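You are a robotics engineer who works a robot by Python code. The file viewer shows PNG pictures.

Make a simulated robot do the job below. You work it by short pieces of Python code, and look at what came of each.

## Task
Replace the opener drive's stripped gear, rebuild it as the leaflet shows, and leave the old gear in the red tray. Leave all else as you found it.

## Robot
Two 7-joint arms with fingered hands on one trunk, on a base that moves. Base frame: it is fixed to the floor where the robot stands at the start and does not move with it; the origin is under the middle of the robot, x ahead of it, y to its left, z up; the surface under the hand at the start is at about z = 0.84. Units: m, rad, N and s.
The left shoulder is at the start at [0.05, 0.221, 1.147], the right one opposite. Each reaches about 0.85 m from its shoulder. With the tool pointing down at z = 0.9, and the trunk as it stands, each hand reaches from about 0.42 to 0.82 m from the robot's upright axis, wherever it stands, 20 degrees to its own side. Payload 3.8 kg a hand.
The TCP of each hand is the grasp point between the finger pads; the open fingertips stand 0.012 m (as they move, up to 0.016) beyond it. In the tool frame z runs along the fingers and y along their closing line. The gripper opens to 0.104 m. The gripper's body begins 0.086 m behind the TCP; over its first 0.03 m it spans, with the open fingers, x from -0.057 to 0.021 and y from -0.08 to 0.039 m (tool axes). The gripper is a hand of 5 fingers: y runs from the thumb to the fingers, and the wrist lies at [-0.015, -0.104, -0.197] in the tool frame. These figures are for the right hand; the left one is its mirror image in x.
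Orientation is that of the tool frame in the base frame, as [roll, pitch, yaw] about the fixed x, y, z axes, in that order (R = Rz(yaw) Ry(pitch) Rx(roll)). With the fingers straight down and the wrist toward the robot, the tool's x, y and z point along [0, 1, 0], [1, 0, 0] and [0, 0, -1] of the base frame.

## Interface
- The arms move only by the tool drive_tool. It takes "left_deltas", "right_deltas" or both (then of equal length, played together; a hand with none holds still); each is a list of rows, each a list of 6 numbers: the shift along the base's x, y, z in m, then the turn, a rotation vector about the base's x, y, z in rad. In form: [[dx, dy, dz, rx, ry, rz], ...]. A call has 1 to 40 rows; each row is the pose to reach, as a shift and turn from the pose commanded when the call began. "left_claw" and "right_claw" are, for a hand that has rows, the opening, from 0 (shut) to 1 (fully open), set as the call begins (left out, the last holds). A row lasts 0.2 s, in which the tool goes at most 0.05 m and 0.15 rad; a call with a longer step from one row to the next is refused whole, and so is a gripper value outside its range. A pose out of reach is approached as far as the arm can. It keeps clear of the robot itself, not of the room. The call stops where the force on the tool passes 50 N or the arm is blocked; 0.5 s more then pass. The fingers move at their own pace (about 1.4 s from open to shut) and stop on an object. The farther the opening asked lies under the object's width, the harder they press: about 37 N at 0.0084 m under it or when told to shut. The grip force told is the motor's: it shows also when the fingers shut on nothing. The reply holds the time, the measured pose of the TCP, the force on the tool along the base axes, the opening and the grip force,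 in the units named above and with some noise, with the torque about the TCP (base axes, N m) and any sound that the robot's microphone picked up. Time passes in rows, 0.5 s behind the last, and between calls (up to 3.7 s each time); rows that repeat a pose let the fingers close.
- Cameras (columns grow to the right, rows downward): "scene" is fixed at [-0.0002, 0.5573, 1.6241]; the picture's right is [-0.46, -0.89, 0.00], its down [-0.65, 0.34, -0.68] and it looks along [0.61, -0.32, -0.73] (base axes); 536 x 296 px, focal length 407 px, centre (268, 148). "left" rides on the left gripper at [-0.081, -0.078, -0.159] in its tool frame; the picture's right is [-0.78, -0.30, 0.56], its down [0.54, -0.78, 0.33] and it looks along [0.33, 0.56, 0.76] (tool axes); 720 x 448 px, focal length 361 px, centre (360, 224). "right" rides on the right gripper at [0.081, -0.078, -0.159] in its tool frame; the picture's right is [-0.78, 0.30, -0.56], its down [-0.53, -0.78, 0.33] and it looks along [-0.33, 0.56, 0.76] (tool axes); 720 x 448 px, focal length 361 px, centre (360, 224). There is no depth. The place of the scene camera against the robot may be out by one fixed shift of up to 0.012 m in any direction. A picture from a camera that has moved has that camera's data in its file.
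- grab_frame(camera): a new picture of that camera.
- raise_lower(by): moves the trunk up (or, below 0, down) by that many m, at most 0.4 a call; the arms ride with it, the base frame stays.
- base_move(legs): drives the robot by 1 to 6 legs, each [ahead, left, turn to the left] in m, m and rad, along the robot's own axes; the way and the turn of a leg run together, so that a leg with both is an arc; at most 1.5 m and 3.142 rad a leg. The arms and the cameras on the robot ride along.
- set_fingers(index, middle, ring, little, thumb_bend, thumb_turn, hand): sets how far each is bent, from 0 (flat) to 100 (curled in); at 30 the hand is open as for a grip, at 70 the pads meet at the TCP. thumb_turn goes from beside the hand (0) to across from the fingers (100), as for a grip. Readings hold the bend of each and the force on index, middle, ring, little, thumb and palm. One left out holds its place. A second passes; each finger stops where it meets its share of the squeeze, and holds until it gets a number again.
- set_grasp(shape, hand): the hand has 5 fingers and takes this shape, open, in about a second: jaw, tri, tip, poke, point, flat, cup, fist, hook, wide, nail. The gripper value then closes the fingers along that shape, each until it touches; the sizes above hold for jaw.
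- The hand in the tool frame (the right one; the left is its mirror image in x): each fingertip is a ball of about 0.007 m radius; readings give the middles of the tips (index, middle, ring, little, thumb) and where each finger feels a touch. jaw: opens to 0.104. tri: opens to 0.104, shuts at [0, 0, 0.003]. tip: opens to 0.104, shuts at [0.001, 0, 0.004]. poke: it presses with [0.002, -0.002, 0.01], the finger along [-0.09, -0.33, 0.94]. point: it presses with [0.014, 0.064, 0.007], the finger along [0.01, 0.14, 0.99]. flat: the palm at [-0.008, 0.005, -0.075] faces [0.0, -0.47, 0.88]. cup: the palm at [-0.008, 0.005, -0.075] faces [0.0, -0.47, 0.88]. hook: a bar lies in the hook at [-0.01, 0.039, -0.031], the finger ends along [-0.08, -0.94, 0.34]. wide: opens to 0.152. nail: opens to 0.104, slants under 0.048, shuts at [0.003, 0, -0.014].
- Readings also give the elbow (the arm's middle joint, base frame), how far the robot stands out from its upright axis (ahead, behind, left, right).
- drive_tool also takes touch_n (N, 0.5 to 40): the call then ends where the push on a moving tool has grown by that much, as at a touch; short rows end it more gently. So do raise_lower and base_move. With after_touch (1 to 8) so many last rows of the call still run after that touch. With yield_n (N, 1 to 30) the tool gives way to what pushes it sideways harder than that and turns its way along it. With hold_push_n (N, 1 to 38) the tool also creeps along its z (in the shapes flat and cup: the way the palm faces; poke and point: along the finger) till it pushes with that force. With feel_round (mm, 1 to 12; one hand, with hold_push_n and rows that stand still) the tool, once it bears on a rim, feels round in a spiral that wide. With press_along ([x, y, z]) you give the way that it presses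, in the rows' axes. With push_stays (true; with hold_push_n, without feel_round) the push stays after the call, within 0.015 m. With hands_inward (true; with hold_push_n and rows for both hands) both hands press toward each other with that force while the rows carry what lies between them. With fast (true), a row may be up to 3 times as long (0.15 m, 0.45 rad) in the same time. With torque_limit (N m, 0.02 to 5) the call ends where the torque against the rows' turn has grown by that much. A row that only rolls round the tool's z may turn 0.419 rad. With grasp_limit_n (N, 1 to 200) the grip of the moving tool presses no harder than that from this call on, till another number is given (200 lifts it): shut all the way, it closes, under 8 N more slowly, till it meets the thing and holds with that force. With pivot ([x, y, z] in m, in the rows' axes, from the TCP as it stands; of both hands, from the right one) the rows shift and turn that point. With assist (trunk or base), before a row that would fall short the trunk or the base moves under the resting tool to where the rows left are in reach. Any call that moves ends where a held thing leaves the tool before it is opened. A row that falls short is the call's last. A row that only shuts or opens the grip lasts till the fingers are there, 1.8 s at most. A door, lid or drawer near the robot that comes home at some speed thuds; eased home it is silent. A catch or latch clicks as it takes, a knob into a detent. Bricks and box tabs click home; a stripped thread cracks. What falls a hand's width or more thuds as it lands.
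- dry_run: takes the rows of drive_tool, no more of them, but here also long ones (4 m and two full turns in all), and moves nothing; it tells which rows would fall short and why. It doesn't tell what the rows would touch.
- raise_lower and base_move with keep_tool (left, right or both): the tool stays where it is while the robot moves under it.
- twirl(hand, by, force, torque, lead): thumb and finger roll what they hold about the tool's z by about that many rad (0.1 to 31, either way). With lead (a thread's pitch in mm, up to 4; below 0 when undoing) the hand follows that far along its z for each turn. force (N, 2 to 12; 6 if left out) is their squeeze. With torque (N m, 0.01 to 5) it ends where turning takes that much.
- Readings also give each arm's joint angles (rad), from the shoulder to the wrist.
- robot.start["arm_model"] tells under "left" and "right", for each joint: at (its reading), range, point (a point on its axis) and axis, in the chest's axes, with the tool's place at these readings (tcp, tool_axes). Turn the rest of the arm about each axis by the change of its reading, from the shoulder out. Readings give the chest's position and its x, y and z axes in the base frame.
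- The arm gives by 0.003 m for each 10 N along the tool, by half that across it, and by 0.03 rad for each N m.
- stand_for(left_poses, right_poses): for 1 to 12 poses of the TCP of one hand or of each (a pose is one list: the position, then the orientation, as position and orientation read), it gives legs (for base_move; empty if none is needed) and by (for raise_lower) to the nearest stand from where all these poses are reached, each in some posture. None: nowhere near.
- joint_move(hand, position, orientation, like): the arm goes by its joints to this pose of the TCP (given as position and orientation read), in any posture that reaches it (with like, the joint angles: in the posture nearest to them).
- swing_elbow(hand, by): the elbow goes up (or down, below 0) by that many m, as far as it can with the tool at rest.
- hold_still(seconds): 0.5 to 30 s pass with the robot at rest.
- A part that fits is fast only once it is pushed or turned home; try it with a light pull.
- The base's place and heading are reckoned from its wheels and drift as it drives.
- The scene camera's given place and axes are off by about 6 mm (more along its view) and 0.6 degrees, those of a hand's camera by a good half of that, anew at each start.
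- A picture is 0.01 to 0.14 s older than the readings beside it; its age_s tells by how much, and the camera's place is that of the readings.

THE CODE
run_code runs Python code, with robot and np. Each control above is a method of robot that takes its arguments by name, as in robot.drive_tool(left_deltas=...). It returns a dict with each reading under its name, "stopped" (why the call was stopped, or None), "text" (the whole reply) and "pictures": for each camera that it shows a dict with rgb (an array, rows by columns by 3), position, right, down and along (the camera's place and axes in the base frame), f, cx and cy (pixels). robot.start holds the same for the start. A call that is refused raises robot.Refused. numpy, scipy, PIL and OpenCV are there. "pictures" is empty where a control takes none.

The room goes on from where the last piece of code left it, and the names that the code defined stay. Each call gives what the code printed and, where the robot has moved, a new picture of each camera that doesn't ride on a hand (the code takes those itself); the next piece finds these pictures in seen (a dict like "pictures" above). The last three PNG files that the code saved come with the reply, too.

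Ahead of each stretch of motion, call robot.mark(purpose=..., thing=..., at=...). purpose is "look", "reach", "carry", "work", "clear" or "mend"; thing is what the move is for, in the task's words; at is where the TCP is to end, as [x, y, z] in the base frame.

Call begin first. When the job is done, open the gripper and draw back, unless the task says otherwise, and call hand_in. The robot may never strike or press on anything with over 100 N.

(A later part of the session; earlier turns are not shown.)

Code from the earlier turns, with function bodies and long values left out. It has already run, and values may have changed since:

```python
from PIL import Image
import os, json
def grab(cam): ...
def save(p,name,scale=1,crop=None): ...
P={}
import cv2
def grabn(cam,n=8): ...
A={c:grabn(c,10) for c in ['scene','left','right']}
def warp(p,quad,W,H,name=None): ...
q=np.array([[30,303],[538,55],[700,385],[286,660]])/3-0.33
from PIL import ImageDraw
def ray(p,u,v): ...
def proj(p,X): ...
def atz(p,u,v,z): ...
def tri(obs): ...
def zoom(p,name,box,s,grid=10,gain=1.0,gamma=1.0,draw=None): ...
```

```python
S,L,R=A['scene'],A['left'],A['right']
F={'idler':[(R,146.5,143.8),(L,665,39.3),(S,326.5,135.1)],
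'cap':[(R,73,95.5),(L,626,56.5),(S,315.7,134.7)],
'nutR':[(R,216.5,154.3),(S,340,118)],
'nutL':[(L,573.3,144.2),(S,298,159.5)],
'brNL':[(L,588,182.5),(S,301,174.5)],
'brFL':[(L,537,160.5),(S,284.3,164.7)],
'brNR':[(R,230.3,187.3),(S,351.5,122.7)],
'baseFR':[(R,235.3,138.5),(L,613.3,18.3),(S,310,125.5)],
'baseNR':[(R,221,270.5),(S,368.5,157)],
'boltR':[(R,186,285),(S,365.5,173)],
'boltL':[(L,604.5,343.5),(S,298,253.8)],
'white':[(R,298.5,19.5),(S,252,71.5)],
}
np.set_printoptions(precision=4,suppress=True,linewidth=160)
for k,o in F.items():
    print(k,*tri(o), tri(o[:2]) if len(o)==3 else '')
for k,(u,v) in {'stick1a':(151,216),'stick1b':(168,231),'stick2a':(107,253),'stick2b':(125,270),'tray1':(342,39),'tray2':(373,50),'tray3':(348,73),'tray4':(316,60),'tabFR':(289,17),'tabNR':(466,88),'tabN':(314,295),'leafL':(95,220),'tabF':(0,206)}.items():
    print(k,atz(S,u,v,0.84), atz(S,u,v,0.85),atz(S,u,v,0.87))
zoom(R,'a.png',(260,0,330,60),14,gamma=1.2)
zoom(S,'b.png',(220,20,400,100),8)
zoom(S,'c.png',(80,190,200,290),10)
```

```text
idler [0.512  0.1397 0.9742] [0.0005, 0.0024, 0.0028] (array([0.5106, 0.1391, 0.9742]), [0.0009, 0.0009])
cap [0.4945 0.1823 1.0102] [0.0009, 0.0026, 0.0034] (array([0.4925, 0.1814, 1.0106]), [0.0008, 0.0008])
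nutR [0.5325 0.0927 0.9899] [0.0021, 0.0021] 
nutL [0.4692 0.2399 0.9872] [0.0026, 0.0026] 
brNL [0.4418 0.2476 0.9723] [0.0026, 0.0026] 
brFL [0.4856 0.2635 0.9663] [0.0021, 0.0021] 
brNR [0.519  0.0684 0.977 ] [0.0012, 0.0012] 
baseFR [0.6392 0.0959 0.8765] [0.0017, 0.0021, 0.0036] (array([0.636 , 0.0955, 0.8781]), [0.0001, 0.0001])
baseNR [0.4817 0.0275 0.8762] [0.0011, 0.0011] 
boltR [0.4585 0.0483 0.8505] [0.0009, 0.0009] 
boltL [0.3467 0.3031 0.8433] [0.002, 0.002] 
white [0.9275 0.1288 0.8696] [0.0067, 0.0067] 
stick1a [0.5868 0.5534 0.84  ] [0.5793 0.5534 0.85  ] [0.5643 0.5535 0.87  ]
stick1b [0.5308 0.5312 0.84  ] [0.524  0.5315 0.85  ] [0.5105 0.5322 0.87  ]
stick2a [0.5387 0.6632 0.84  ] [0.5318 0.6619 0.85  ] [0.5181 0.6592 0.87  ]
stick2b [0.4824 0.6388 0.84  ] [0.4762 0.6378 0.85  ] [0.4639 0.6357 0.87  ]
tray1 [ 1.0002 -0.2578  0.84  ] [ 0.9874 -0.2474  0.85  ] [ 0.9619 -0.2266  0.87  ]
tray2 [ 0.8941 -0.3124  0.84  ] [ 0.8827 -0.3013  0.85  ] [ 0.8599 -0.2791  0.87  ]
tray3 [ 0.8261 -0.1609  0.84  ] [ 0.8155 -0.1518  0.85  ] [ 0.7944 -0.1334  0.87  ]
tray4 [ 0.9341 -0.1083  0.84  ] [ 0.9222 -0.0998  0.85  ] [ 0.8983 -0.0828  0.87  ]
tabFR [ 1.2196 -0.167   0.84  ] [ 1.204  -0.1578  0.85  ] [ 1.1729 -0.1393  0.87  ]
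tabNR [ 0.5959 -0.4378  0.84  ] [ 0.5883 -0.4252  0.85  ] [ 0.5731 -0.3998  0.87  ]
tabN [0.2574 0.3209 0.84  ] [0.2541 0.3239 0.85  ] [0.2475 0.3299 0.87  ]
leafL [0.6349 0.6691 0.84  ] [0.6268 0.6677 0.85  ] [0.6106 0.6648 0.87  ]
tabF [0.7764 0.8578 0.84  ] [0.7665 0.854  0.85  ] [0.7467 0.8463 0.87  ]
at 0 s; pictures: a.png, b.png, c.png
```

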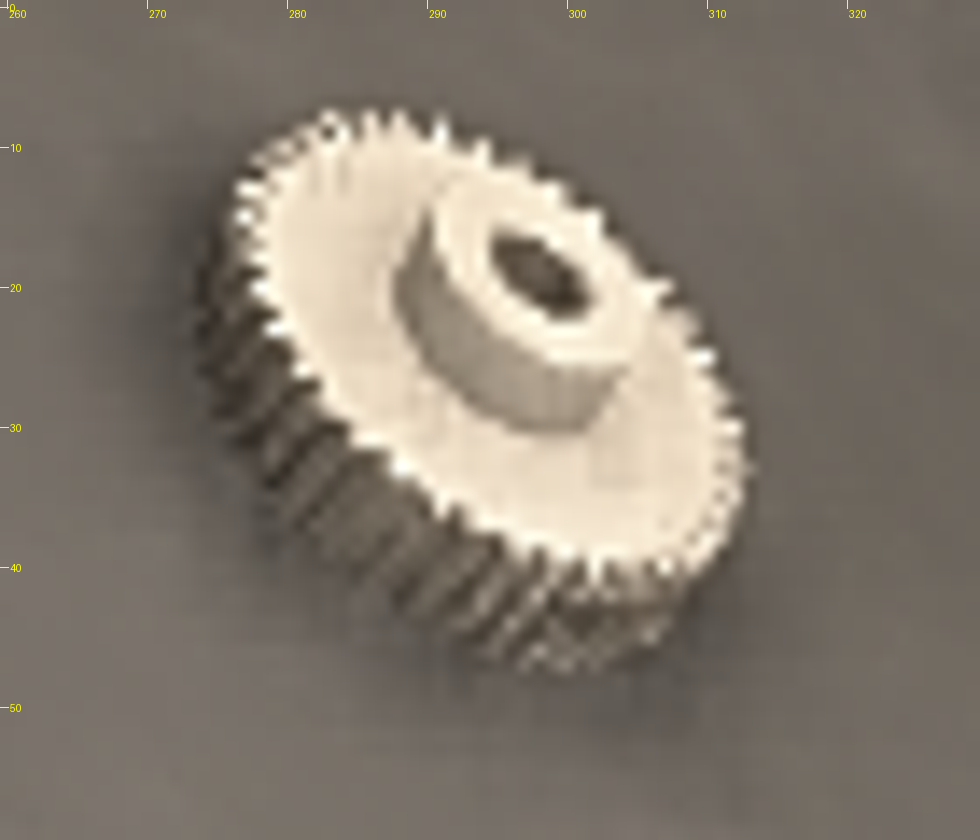

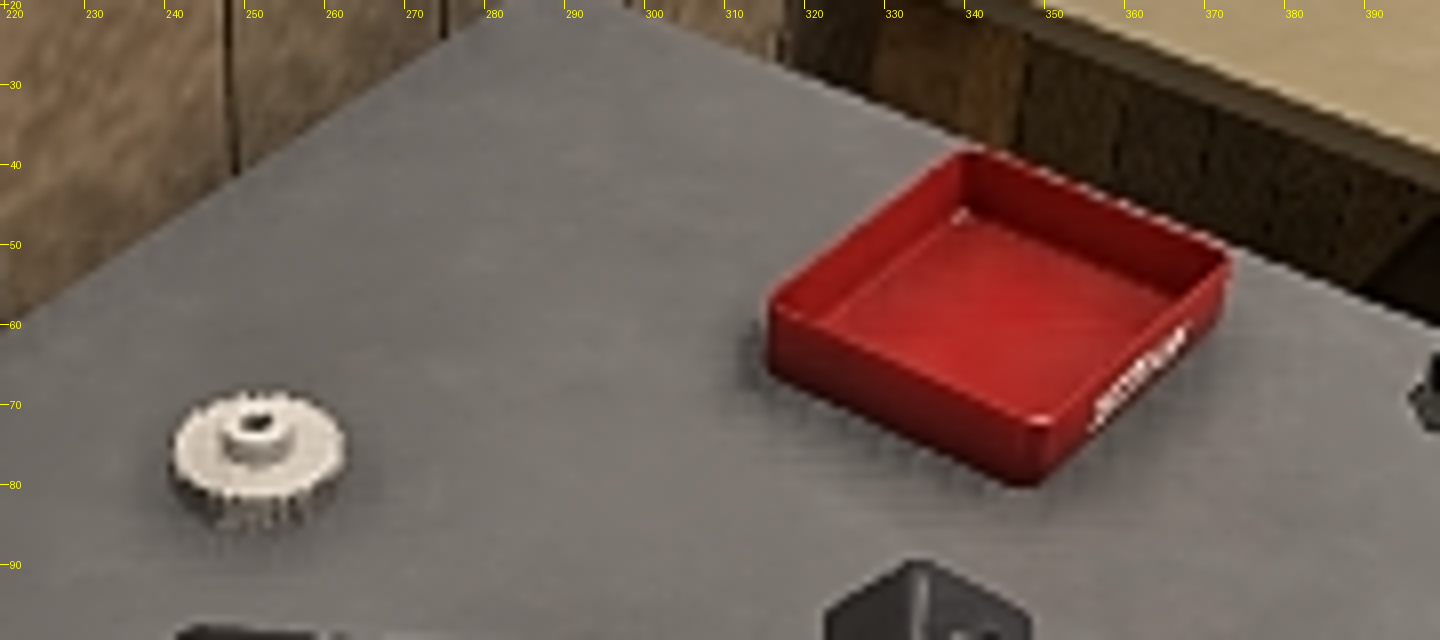

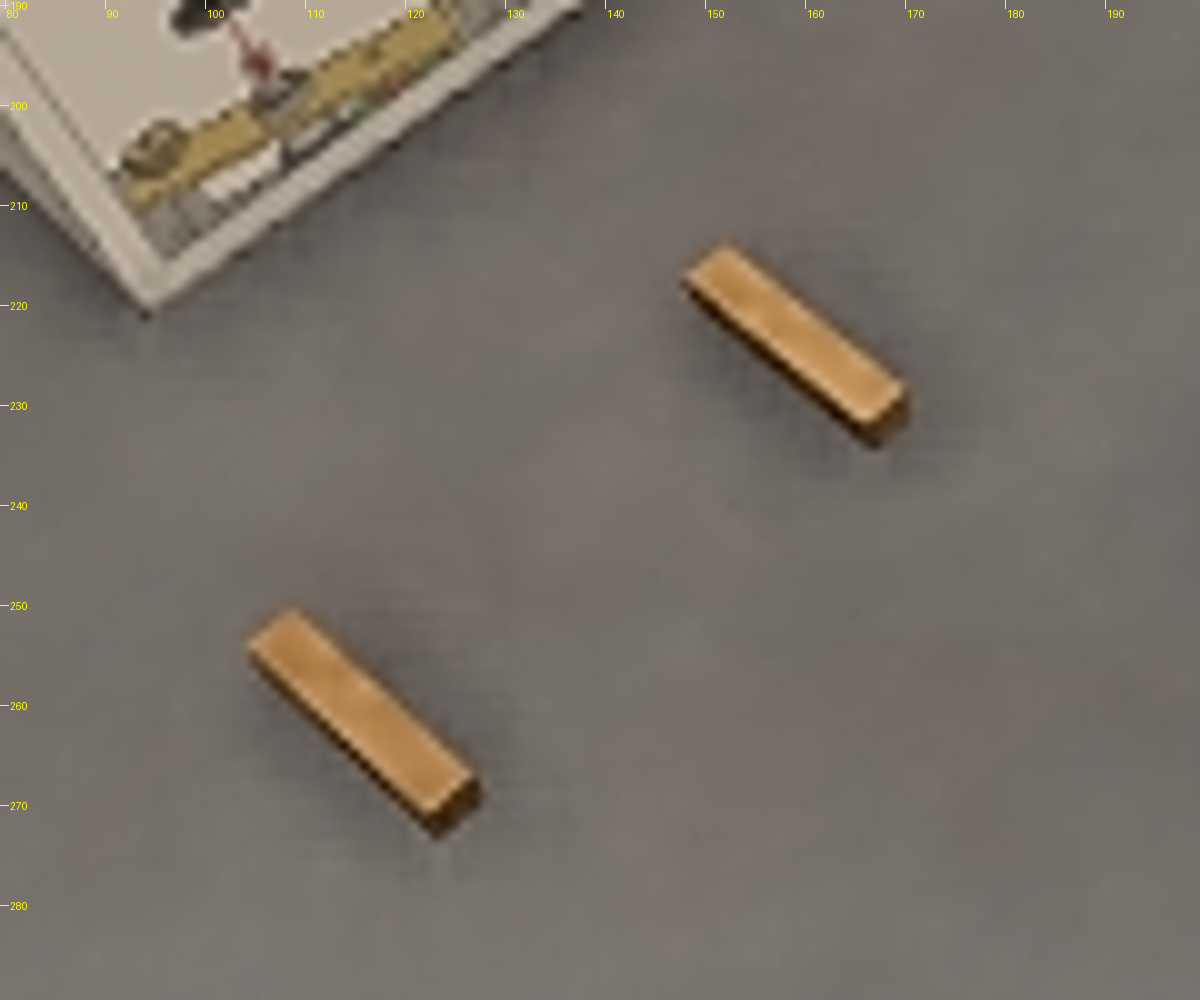

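```python
from scipy.spatial.transform import Rotation as Rot
TH=np.radians(23.4)
def ori(a): return [np.pi,0,np.pi/2+a]
def Rm(o): return Rot.from_euler('xyz',o).as_matrix()
def dry(hand,pos,o,st=None):
    st=st or robot.start
    p0=np.array(st[hand+'_position']);R0=Rm(st[hand+'_orientation'])
    rv=Rot.from_matrix(Rm(o)@R0.T).as_rotvec()
    r=robot.dry_run(**{hand+'_deltas':[list(np.array(pos)-p0)+list(rv)]})
    return r['text']
for name,h,pos,a in [('main hi','right',[0.4925,0.1814,1.05],TH),('main lo','right',[0.4925,0.1814,0.925],TH),('nutL','right',[0.467,0.239,0.98],TH),('white','right',[0.9275,0.129,0.865],TH),('white','left',[0.9275,0.129,0.865],0),('tray','right',[0.88,-0.18,0.87],0),('sticks','left',[0.528,0.596,0.855],TH),('bridge','left',[0.5,0.16,0.97],TH),('park','right',[0.55,-0.1,0.845],TH),('park','right',[0.75,-0.05,0.845],TH)]:
    print(name,h,dry(h,pos,ori(a)))
r=robot.stand_for(right_poses=[[0.4925,0.1814,1.05]+ori(TH),[0.4925,0.1814,0.925]+ori(TH),[0.9275,0.129,0.865]+ori(TH),[0.88,-0.18,0.87]+ori(0),[0.467,0.239,0.98]+ori(TH)],left_poses=[[0.528,0.596,0.855]+ori(TH),[0.5,0.16,0.97]+ori(TH)])
print(r)
```

```text
main hi right every row is in reach
right fingertips at the last pose, as now bent (base frame): [[0.543, 0.21, 1.048], [0.55, 0.195, 1.047], [0.557, 0.179, 1.051], [0.561, 0.165, 1.07], [0.438, 0.158, 1.049]]
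main lo right every row is in reach
right fingertips at the last pose, as now bent (base frame): [[0.543, 0.21, 0.923], [0.55, 0.195, 0.922], [0.557, 0.179, 0.926], [0.561, 0.165, 0.945], [0.438, 0.158, 0.924]]
nutL right every row is in reach
right fingertips at the last pose, as now bent (base frame): [[0.517, 0.268, 0.978], [0.525, 0.252, 0.977], [0.531, 0.237, 0.981], [0.536, 0.222, 1.0], [0.412, 0.216, 0.979]]
white right right hand would fall short: row 1 (row 1: the arm is stretched; short by 0.24 m and 0.175 rad; no clear posture reaches the last pose from here; it does with the base 0.3 m ahead and 0.0 to the left; with assist the robot looks for a place from which the rows are in reach)
right fingertips at the last pose, as now bent (base frame): [[0.978, 0.158, 0.863], [0.985, 0.142, 0.862], [0.992, 0.127, 0.866], [0.996, 0.112, 0.885], [0.873, 0.106, 0.864]]
white left left hand would fall short: row 1 (row 1: the arm is stretched; short by 0.181 m and 0.0 rad; no clear posture reaches the last pose from here; it does with the base 0.2 m ahead and 0.0 to the left and the trunk moved by -0.15; with assist the robot looks for a place from which the rows are in reach)
left fingertips at the last pose, as now bent (base frame): [[0.986, 0.123, 0.862], [0.987, 0.14, 0.861], [0.988, 0.157, 0.865], [0.985, 0.172, 0.884], [0.869, 0.129, 0.863]]
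tray right right hand would fall short: row 1 (row 1: the arm is stretched; short by 0.125 m and 0.0 rad; no clear posture reaches the last pose from here; it does with the base 0.1 m ahead and 0.0 to the left and the trunk moved by -0.15; with assist the robot looks for a place from which the rows are in reach)
right fingertips at the last pose, as now bent (base frame): [[0.937, -0.174, 0.868], [0.938, -0.191, 0.867], [0.938, -0.208, 0.871], [0.936, -0.223, 0.89], [0.82, -0.18, 0.869]]
sticks left every row is in reach
left fingertips at the last pose, as now bent (base frame): [[0.584, 0.614, 0.852], [0.578, 0.63, 0.851], [0.572, 0.646, 0.855], [0.563, 0.658, 0.874], [0.474, 0.573, 0.853]]
bridge left every row is in reach
left fingertips at the last pose, as now bent (base frame): [[0.556, 0.178, 0.967], [0.55, 0.194, 0.966], [0.544, 0.21, 0.97], [0.535, 0.222, 0.989], [0.446, 0.137, 0.968]]
park right every row is in reach
right fingertips at the last pose, as now bent (base frame): [[0.6, -0.071, 0.843], [0.608, -0.087, 0.842], [0.614, -0.102, 0.846], [0.619, -0.117, 0.865], [0.495, -0.123, 0.844]]
park right right hand would fall short: row 1 (row 1: joint 7 at its end (1 is at the shoulder); short by 0.02 m and 0.017 rad; the last pose is in reach with the trunk moved by -0.15 m; with assist the robot looks for a place from which the rows are in reach)
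right fingertips at the last pose, as now bent (base frame): [[0.8, -0.021, 0.843], [0.808, -0.037, 0.842], [0.814, -0.052, 0.846], [0.819, -0.067, 0.865], [0.695, -0.073, 0.844]]
{'stopped': None, 'text': 'legs: [[0.225, 0.0, 0.0], [0.0, 0.0, 0.524]]\nby: 0.0', 'legs': [[0.225, 0.0, 0.0], [0.0, 0.0, 0.524]], 'by': 0.0, 'pictures': {}}
at 0 s; pictures: scene
```

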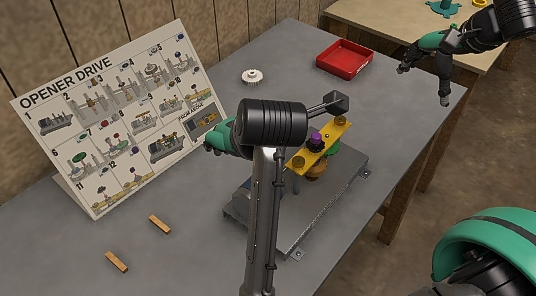

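```python
vv=np.array([np.cos(TH),np.sin(TH),0]);uu=np.array([-np.sin(TH),np.cos(TH),0])
def rz(a): return Rot.from_euler('z',a).as_matrix()
def test_stand(v,u,hd,targets):
    b=v*vv+u*uu
    print('stand',b,np.degrees(hd))
    for name,h,pos,a in targets:
        p=rz(-hd)@(np.array(pos)-b)
        t=dry(h,p,ori(a-hd)).split('\n')[0]
        print('  ',name,h,p,t[:230])
T=[('main hi','right',[0.4925,0.1814,1.06],TH),('main lo','right',[0.4925,0.1814,0.925],TH),('nutL','right',[0.467,0.239,0.98],TH),('nutR','right',[0.531,0.092,0.98],TH),('white','right',[0.9275,0.129,0.862],TH),('tray','right',[0.88,-0.18,0.87],0.1),('sticks','left',[0.528,0.596,0.855],TH),('bridge','left',[0.5,0.16,0.97],TH),('bridge hi','left',[0.5,0.16,1.04],TH),('nutL','left',[0.467,0.239,0.98],TH),('park','right',[0.55,-0.1,0.845],TH),('park','right',[0.75,-0.05,0.845],TH)]
test_stand(0.15,-0.10,TH,T)
test_stand(0.15,-0.10,np.radians(32),T)
test_stand(0.13,-0.08,np.radians(40),T)
```

```text
stand [ 0.1774 -0.0322  0.    ] 23.4
   main hi right [0.374  0.0709 1.06  ] every row is in reach
   main lo right [0.374  0.0709 0.925 ] every row is in reach
   nutL right [0.3735 0.1339 0.98  ] every row is in reach
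   nutR right [ 0.3739 -0.0265  0.98  ] every row is in reach
   white right [ 0.7524 -0.15    0.862 ] every row is in reach
   tray right [ 0.5861 -0.4147  0.87  ] every row is in reach
   sticks left [0.5713 0.4373 0.855 ] every row is in reach
   bridge left [0.3724 0.0483 0.97  ] left hand would fall short: row 1 (row 1: joint 4 at its end (1 is at the shoulder); short by 0.197 m and 0.0 rad; another posture of the arm reaches the last pose; with assist the robot looks for a place from which the rows are i
   bridge hi left [0.3724 0.0483 1.04  ] every row is in reach
   nutL left [0.3735 0.1339 0.98  ] left hand would fall short: row 1 (row 1: joint 4 at its end (1 is at the shoulder); short by 0.139 m and 0.0 rad; the last pose is in reach with the trunk moved by 0.1 m; with assist the robot looks for a place from which the row
   park right [ 0.3151 -0.2102  0.845 ] right hand would fall short: row 1 (row 1: joint 4 at its end (1 is at the shoulder); short by 0.193 m and 0.0 rad; the last pose is in reach with the trunk moved by 0.1 m; with assist the robot looks for a place from which the ro
   park right [ 0.5185 -0.2437  0.845 ] every row is in reach
stand [ 0.1774 -0.0322  0.    ] 32.0
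   main hi right [0.3804 0.0142 1.06  ] every row is in reach
   main lo right [0.3804 0.0142 0.925 ] every row is in reach
   nutL right [0.3893 0.0765 0.98  ] every row is in reach
   nutR right [ 0.3657 -0.0821  0.98  ] every row is in reach
   white right [ 0.7216 -0.2608  0.862 ] every row is in reach
   tray right [ 0.5175 -0.4977  0.87  ] every row is in reach
   sticks left [0.6302 0.3469 0.855 ] every row is in reach
   bridge left [ 0.3755 -0.008   0.97  ] left hand would fall short: row 1 (row 1: joint 4 at its end (1 is at the shoulder); short by 0.212 m and 0.087 rad; another posture of the arm reaches the last pose; with assist the robot looks for a place from which the rows are
   bridge hi left [ 0.3755 -0.008   1.04  ] every row is in reach
   nutL left [0.3893 0.0765 0.98  ] every row is in reach
   park right [ 0.2801 -0.255   0.845 ] right hand would fall short: row 1 (row 1: joint 4 at its end (1 is at the shoulder); short by 0.243 m and 0.087 rad; the last pose is in reach with the trunk moved by 0.1 m; with assist the robot looks for a place from which the 
   park right [ 0.4762 -0.3185  0.845 ] every row is in reach
stand [ 0.1511 -0.0218  0.    ] 40.0
   main hi right [ 0.3922 -0.0638  1.06  ] every row is in reach
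   main lo right [ 0.3922 -0.0638  0.925 ] every row is in reach
   nutL right [ 0.4096 -0.0033  0.98  ] every row is in reach
   nutR right [ 0.3642 -0.157   0.98  ] right hand would fall short: row 1 (row 1: joint 4 at its end (1 is at the shoulder); short by 0.042 m and 0.052 rad; the last pose is in reach with the trunk moved by 0.1 m; with assist the robot looks for a place from which the 
   white right [ 0.6917 -0.3836  0.862 ] every row is in reach
   tray right [ 0.4567 -0.5897  0.87  ] every row is in reach
   sticks left [0.6858 0.231  0.855 ] every row is in reach
   bridge left [ 0.3841 -0.085   0.97  ] every row is in reach
   bridge hi left [ 0.3841 -0.085   1.04  ] left hand would fall short: row 1 (row 1: the arm would meet the other arm; short by 0.043 m and 0.017 rad; the last pose is in reach with the trunk moved by 0.05 m; with assist the robot looks for a place from which the rows are 
   nutL left [ 0.4096 -0.0033  0.98  ] every row is in reach
   park right [ 0.2553 -0.3163  0.845 ] right hand would fall short: row 1 (row 1: joint 4 at its end (1 is at the shoulder); short by 0.295 m and 0.192 rad; the last pose is in reach with the trunk moved by 0.1 m; with assist the robot looks for a place from which the 
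   park right [ 0.4407 -0.4066  0.845 ] every row is in reach
at 0 s; pictures: scene
```

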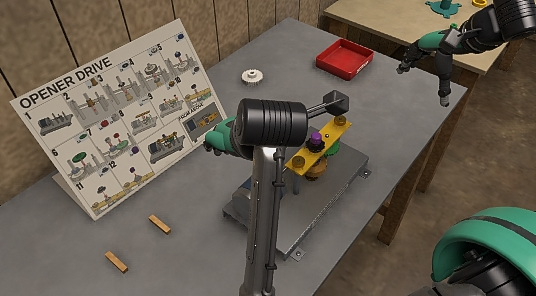

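```python
AM=robot.start['arm_model']
def fk(hand,q,chest=None):
    m=AM[hand]; p=np.array(m['tcp']); Rt=np.array(m['tool_axes']).T; el=np.array(m['point'][3]); wr=np.array(m['point'][5])
    for i in range(6,-1,-1):
        Ri=Rot.from_rotvec(np.array(m['axis'][i])/np.linalg.norm(m['axis'][i])*(q[i]-m['at'][i])).as_matrix(); c=np.array(m['point'][i])
        p=c+Ri@(p-c); Rt=Ri@Rt
        if i<3: el=c+Ri@(el-c)
        if i<5: wr=c+Ri@(wr-c)
    st=chest or robot.start
    C=np.array(st['chest axes']).T; c=np.array(st['chest position'])
    return c+C@p,C@Rt,c+C@el,c+C@wr
print(fk('right',AM['right']['at']));print(fk('left',AM['left']['at']))
for v in [0.06,0.08,0.10,0.12,0.135]:
    for hd in [23.4,32]:
        test_stand(v,-0.10,np.radians(hd),[T[4],T[5]])
```

```text
(array([ 0.4304, -0.0137,  1.1141]), array([[-0.0002,  1.    , -0.0012],
       [ 1.    ,  0.0002,  0.0005],
       [ 0.0004, -0.0012, -1.    ]]), array([ 0.3227, -0.3279,  1.1738]), array([ 0.3261, -0.0288,  1.3115]))
(array([0.3896, 0.3869, 1.1156]), array([[ 0.0008,  1.    ,  0.    ],
       [ 1.    , -0.0008, -0.0002],
       [-0.0002,  0.    , -1.    ]]), array([0.1023, 0.495 , 1.0553]), array([0.2851, 0.402 , 1.3129]))
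stand [ 0.0948 -0.0679  0.    ] 23.4
   white right [ 0.8424 -0.15    0.862 ] right hand would fall short: row 1 (row 1: the arm is stretched; short by 0.086 m and 0.0 rad; the last pose is in reach with the trunk moved by -0.2 m; with assist the robot looks for a place from which the rows are in reach)
   tray right [ 0.6761 -0.4147  0.87  ] every row is in reach
stand [ 0.0948 -0.0679  0.    ] 32.0
   white right [ 0.8106 -0.2743  0.862 ] right hand would fall short: row 1 (row 1: the arm is stretched; short by 0.05 m and 0.017 rad; the last pose is in reach with the trunk moved by -0.1 m; with assist the robot looks for a place from which the rows are in reach)
   tray right [ 0.6065 -0.5111  0.87  ] every row is in reach
stand [ 0.1131 -0.06    0.    ] 23.4
   white right [ 0.8224 -0.15    0.862 ] right hand would fall short: row 1 (row 1: the arm is stretched; short by 0.062 m and 0.0 rad; the last pose is in reach with the trunk moved by -0.15 m; with assist the robot looks for a place from which the rows are in reach)
   tray right [ 0.6561 -0.4147  0.87  ] every row is in reach
stand [ 0.1131 -0.06    0.    ] 32.0
   white right [ 0.7908 -0.2713  0.862 ] right hand would fall short: row 1 (row 1: the arm is stretched; short by 0.025 m and 0.0 rad; the last pose is in reach with the trunk moved by -0.05 m; with assist the robot looks for a place from which the rows are in reach)
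   tray right [ 0.5867 -0.5081  0.87  ] every row is in reach
stand [ 0.1315 -0.0521  0.    ] 23.4
   white right [ 0.8024 -0.15    0.862 ] right hand would fall short: row 1 (row 1: the arm is stretched; short by 0.039 m and 0.0 rad; the last pose is in reach with the trunk moved by -0.1 m; with assist the robot looks for a place from which the rows are in reach)
   tray right [ 0.6361 -0.4147  0.87  ] every row is in reach
stand [ 0.1315 -0.0521  0.    ] 32.0
   white right [ 0.771  -0.2683  0.862 ] every row is in reach
   tray right [ 0.567  -0.5051  0.87  ] every row is in reach
stand [ 0.1498 -0.0441  0.    ] 23.4
   white right [ 0.7824 -0.15    0.862 ] right hand would fall short: row 1 (row 1: the arm is stretched; short by 0.016 m and 0.0 rad; the last pose is in reach with the trunk moved by -0.15 m; with assist the robot looks for a place from which the rows are in reach)
   tray right [ 0.6161 -0.4147  0.87  ] every row is in reach
stand [ 0.1498 -0.0441  0.    ] 32.0
   white right [ 0.7512 -0.2653  0.862 ] every row is in reach
   tray right [ 0.5472 -0.5022  0.87  ] every row is in reach
stand [ 0.1636 -0.0382  0.    ] 23.4
   white right [ 0.7674 -0.15    0.862 ] every row is in reach
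   tray right [ 0.6011 -0.4147  0.87  ] every row is in reach
stand [ 0.1636 -0.0382  0.    ] 32.0
   white right [ 0.7364 -0.263   0.862 ] every row is in reach
   tray right [ 0.5324 -0.4999  0.87  ] every row is in reach
at 0 s; pictures: scene
```

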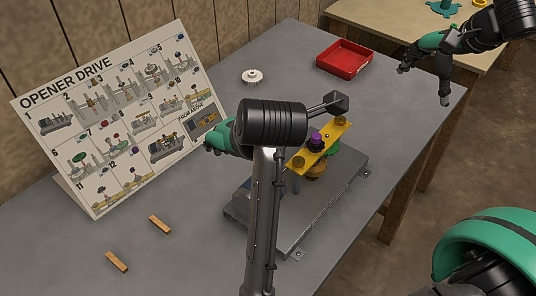

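```python
def tb(v,u,z): return v*vv+u*uu+np.array([0,0,z])
T2=T[:10]+[('p1','right',tb(0.56,-0.25,0.845),TH),('p2','right',tb(0.56,-0.35,0.845),TH),('p3','right',tb(0.52,-0.45,0.845),TH),('p4','right',tb(0.75,-0.25,0.845),TH),('p5','right',tb(0.75,-0.35,0.845),TH),('p6','right',tb(0.75,-0.1,0.845),TH)]
test_stand(0.10,-0.12,TH,T2)
test_stand(0.09,-0.11,TH,T2)
```

```text
stand [ 0.1394 -0.0704  0.    ] 23.4
   main hi right [0.424  0.0909 1.06  ] every row is in reach
   main lo right [0.424  0.0909 0.925 ] every row is in reach
   nutL right [0.4235 0.1539 0.98  ] every row is in reach
   nutR right [ 0.4239 -0.0065  0.98  ] every row is in reach
   white right [ 0.8024 -0.13    0.862 ] right hand would fall short: row 1 (row 1: the arm is stretched; short by 0.042 m and 0.0 rad; the last pose is in reach with the trunk moved by -0.1 m; with assist the robot looks for a place from which the rows are in reach)
   tray right [ 0.6361 -0.3947  0.87  ] every row is in reach
   sticks left [0.6213 0.4573 0.855 ] every row is in reach
   bridge left [0.4224 0.0683 0.97  ] every row is in reach
   bridge hi left [0.4224 0.0683 1.04  ] every row is in reach
   nutL left [0.4235 0.1539 0.98  ] every row is in reach
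   p1 right [ 0.46  -0.13   0.845] every row is in reach
   p2 right [ 0.46  -0.23   0.845] every row is in reach
   p3 right [ 0.42  -0.33   0.845] every row is in reach
   p4 right [ 0.65  -0.13   0.845] every row is in reach
   p5 right [ 0.65  -0.23   0.845] every row is in reach
   p6 right [0.65  0.02  0.845] every row is in reach
stand [ 0.1263 -0.0652  0.    ] 23.4
   main hi right [0.434  0.0809 1.06  ] every row is in reach
   main lo right [0.434  0.0809 0.925 ] every row is in reach
   nutL right [0.4335 0.1439 0.98  ] every row is in reach
   nutR right [ 0.4339 -0.0165  0.98  ] every row is in reach
   white right [ 0.8124 -0.14    0.862 ] right hand would fall short: row 1 (row 1: the arm is stretched; short by 0.052 m and 0.0 rad; the last pose is in reach with the trunk moved by -0.1 m; with assist the robot looks for a place from which the rows are in reach)
   tray right [ 0.6461 -0.4047  0.87  ] every row is in reach
   sticks left [0.6313 0.4473 0.855 ] every row is in reach
   bridge left [0.4324 0.0583 0.97  ] every row is in reach
   bridge hi left [0.4324 0.0583 1.04  ] every row is in reach
   nutL left [0.4335 0.1439 0.98  ] every row is in reach
   p1 right [ 0.47  -0.14   0.845] every row is in reach
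   p2 right [ 0.47  -0.24   0.845] every row is in reach
   p3 right [ 0.43  -0.34   0.845] every row is in reach
   p4 right [ 0.66  -0.14   0.845] every row is in reach
   p5 right [ 0.66  -0.24   0.845] every row is in reach
   p6 right [0.66  0.01  0.845] every row is in reach
at 0 s; pictures: scene
```

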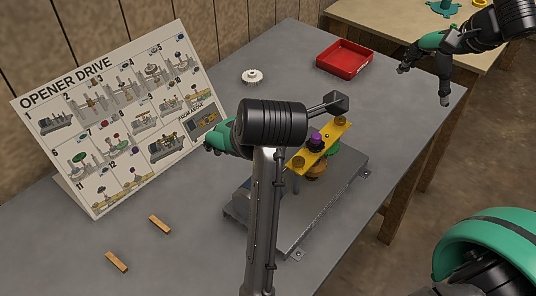

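```python
b=tb(0.10,-0.11,0); th=TH
V=np.array([[np.sin(th)/th,-(1-np.cos(th))/th],[(1-np.cos(th))/th,np.sin(th)/th]])
leg=np.linalg.solve(V,b[:2])
robot.mark(purpose='reach',thing='opener drive',at=list(map(float,b+rz(th)@np.array([0.431,-0.014,1.112]))))
st=robot.base_move(legs=[[float(leg[0]),float(leg[1]),float(th)]])
print(st['text'])
B={c:grabn(c,6) for c in ['scene','left','right']}
print({k:v for k,v in B['scene'].items() if k!='rgb'})
save(B['scene'],'s0.png',3);save(B['left'],'l0.png',2);save(B['right'],'r0.png',2)
```

```text
t: 2.0
left_position: [0.3429, 0.4461, 1.114]
left_orientation: [-3.139, 0.0, 1.977]
left_force: [0.0, 0.9, 0.3]
left_ft_torque: [0.02, 0.01, 0.04]
left_width: 0.1039
left_finger_force: 0.1
left_shape: jaw
left_bend: [30.0, 30.0, 30.0, 30.0, 30.0, 97.0]
left_finger forces: [0.0, 0.0, 0.0, 0.1, 0.1, 0.0]
left_fingertips: [[-0.0057, 0.0583, 0.003], [0.0108, 0.0588, 0.004], [0.0274, 0.0598, 0.0002], [0.0428, 0.0565, -0.0183], [0.0002, -0.0593, 0.0016]]
left_joint angles: [0.408, 1.159, 0.539, 2.187, 1.323, -1.888, 0.391]
left_elbow: [0.032, 0.4267, 1.0534]
right_position: [0.5388, 0.0969, 1.1116]
right_orientation: [-3.141, -0.001, 1.979]
right_force: [0.2, 0.6, -0.4]
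right_ft_torque: [0.01, 0.01, 0.02]
right_width: 0.1036
right_finger_force: 0.1
right_shape: jaw
right_bend: [30.0, 30.0, 30.0, 30.0, 30.0, 97.0]
right_finger forces: [0.0, 0.1, 0.0, 0.0, 0.0, 0.0]
right_fingertips: [[0.0057, 0.0579, 0.003], [-0.0113, 0.0589, 0.0041], [-0.0283, 0.0593, 0.001], [-0.0432, 0.0575, -0.019], [0.0001, -0.0589, 0.0023]]
right_joint angles: [1.758, 0.464, -1.103, 2.051, -1.99, 1.943, -1.761]
right_elbow: [0.564, -0.2347, 1.1725]
trunk travel left (down, up): [-0.225, 0.231]
robot x, y, heading: [0.1384, -0.0639, 0.405]
stands out: [0.507, 0.379, 0.568, 0.391]
chest position: [0.1503, -0.0571, 1.1518]
chest axes: [[0.9084, 0.3934, -0.1419], [-0.3973, 0.9177, 0.0004], [0.1304, 0.056, 0.9899]]
{'position': array([-0.0002,  0.5573,  1.6241]), 'right': array([-0.4616, -0.8871,  0.    ]), 'down': array([-0.647 ,  0.3366, -0.6842]), 'along': array([ 0.607 , -0.3158, -0.7293]), 'f': 406.6, 'cx': 268.0, 'cy': 148.0, 'age_s': 0.081}
at 2 s; pictures: scene, s0.png, l0.png, r0.png
```

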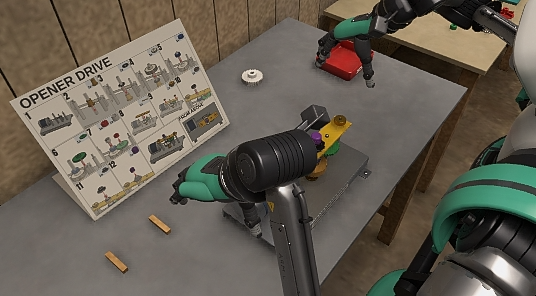

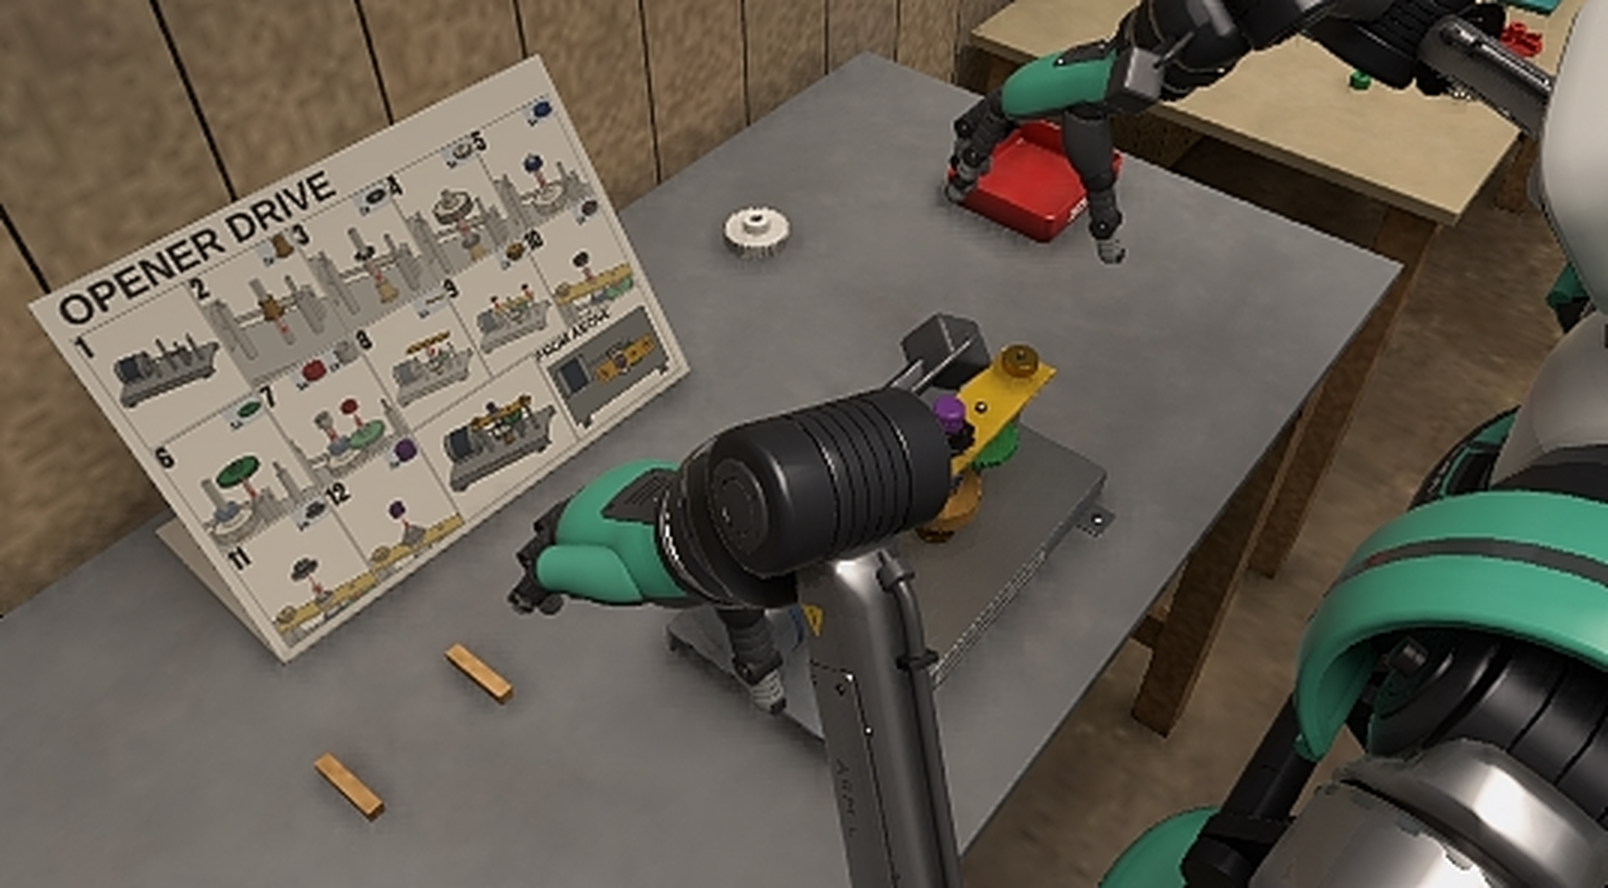

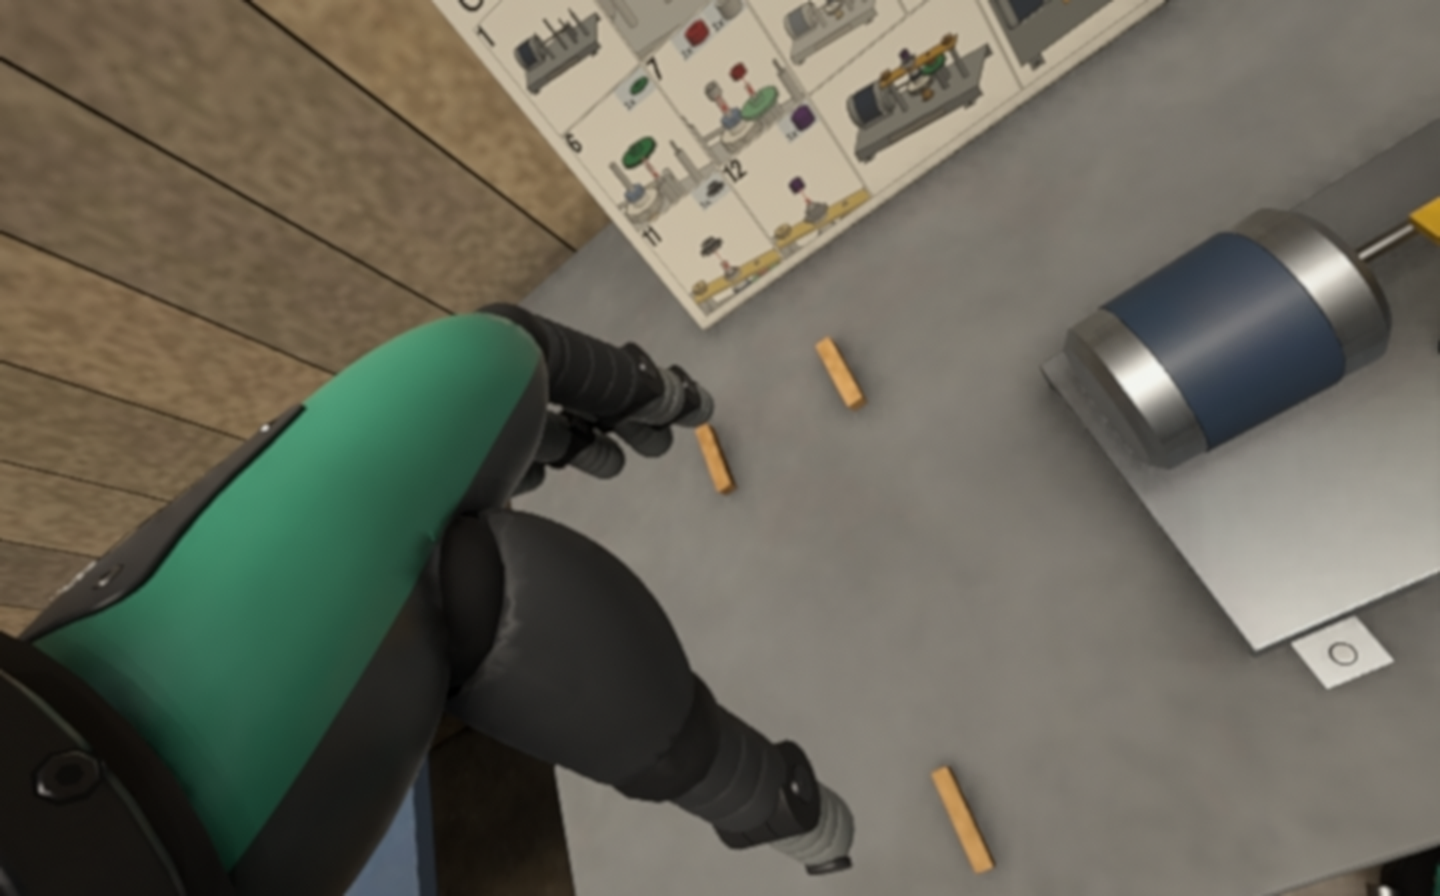

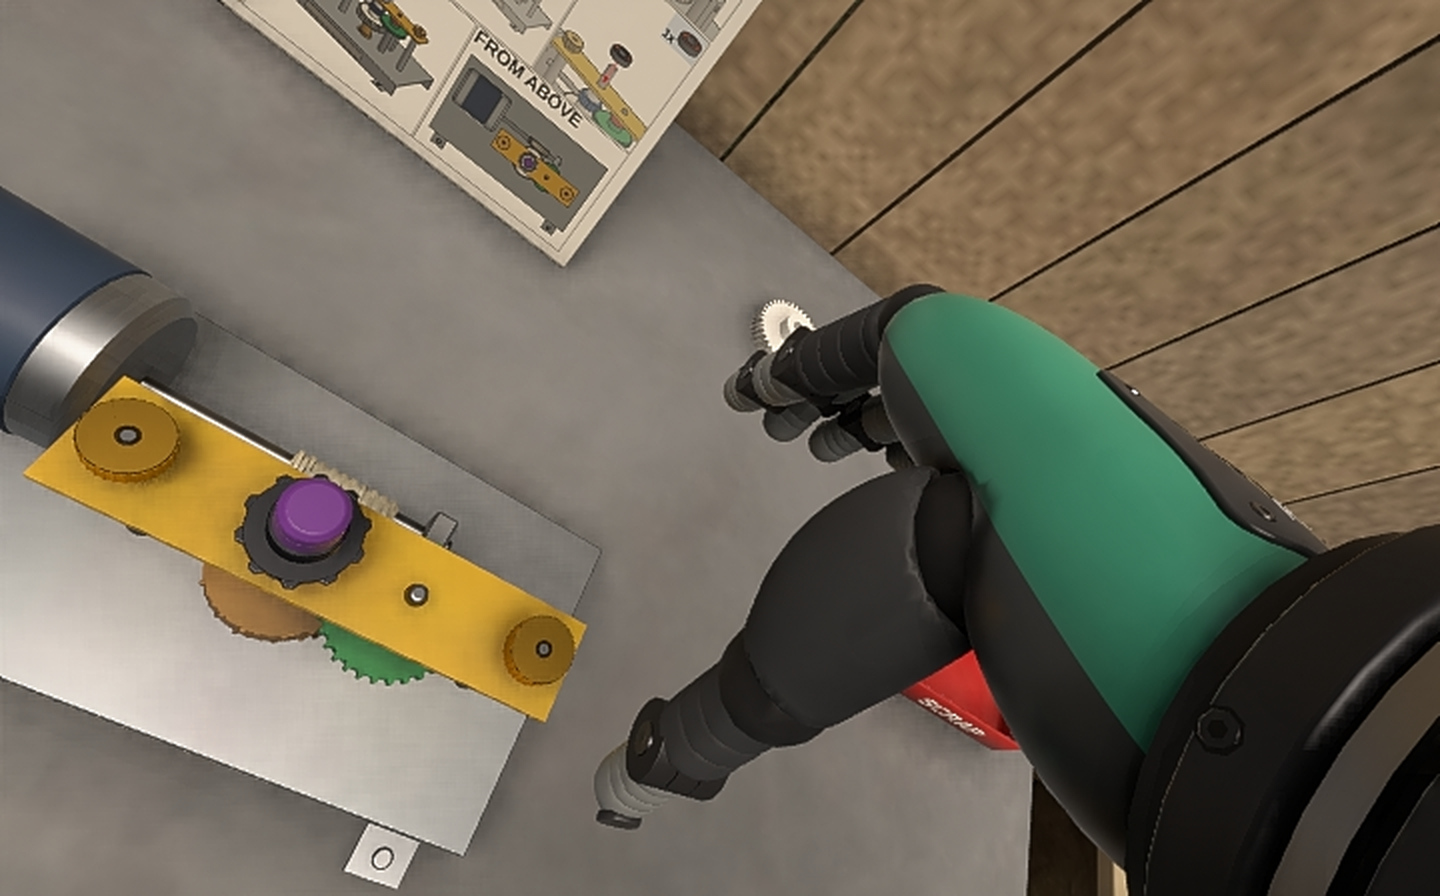

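```python
R2=B['right']
print({k:v for k,v in R2.items() if k!='rgb'})
zoom(R2,'a.png',(0,170,200,330),8,gamma=0.8)
zoom(R2,'b.png',(140,230,320,450),6,gamma=0.8)
zoom(R2,'c.png',(150,0,390,140),6,grid=0)
```

```text
{'position': array([0.4364, 0.1393, 1.2709]), 'right': array([ 0.581 , -0.5943,  0.5561]), 'down': array([-0.5009, -0.7997, -0.3313]), 'along': array([ 0.6414, -0.0861, -0.7623]), 'f': 361.4, 'cx': 360.0, 'cy': 224.0, 'age_s': 0.016}
at 2 s; pictures: a.png, b.png, c.png
```

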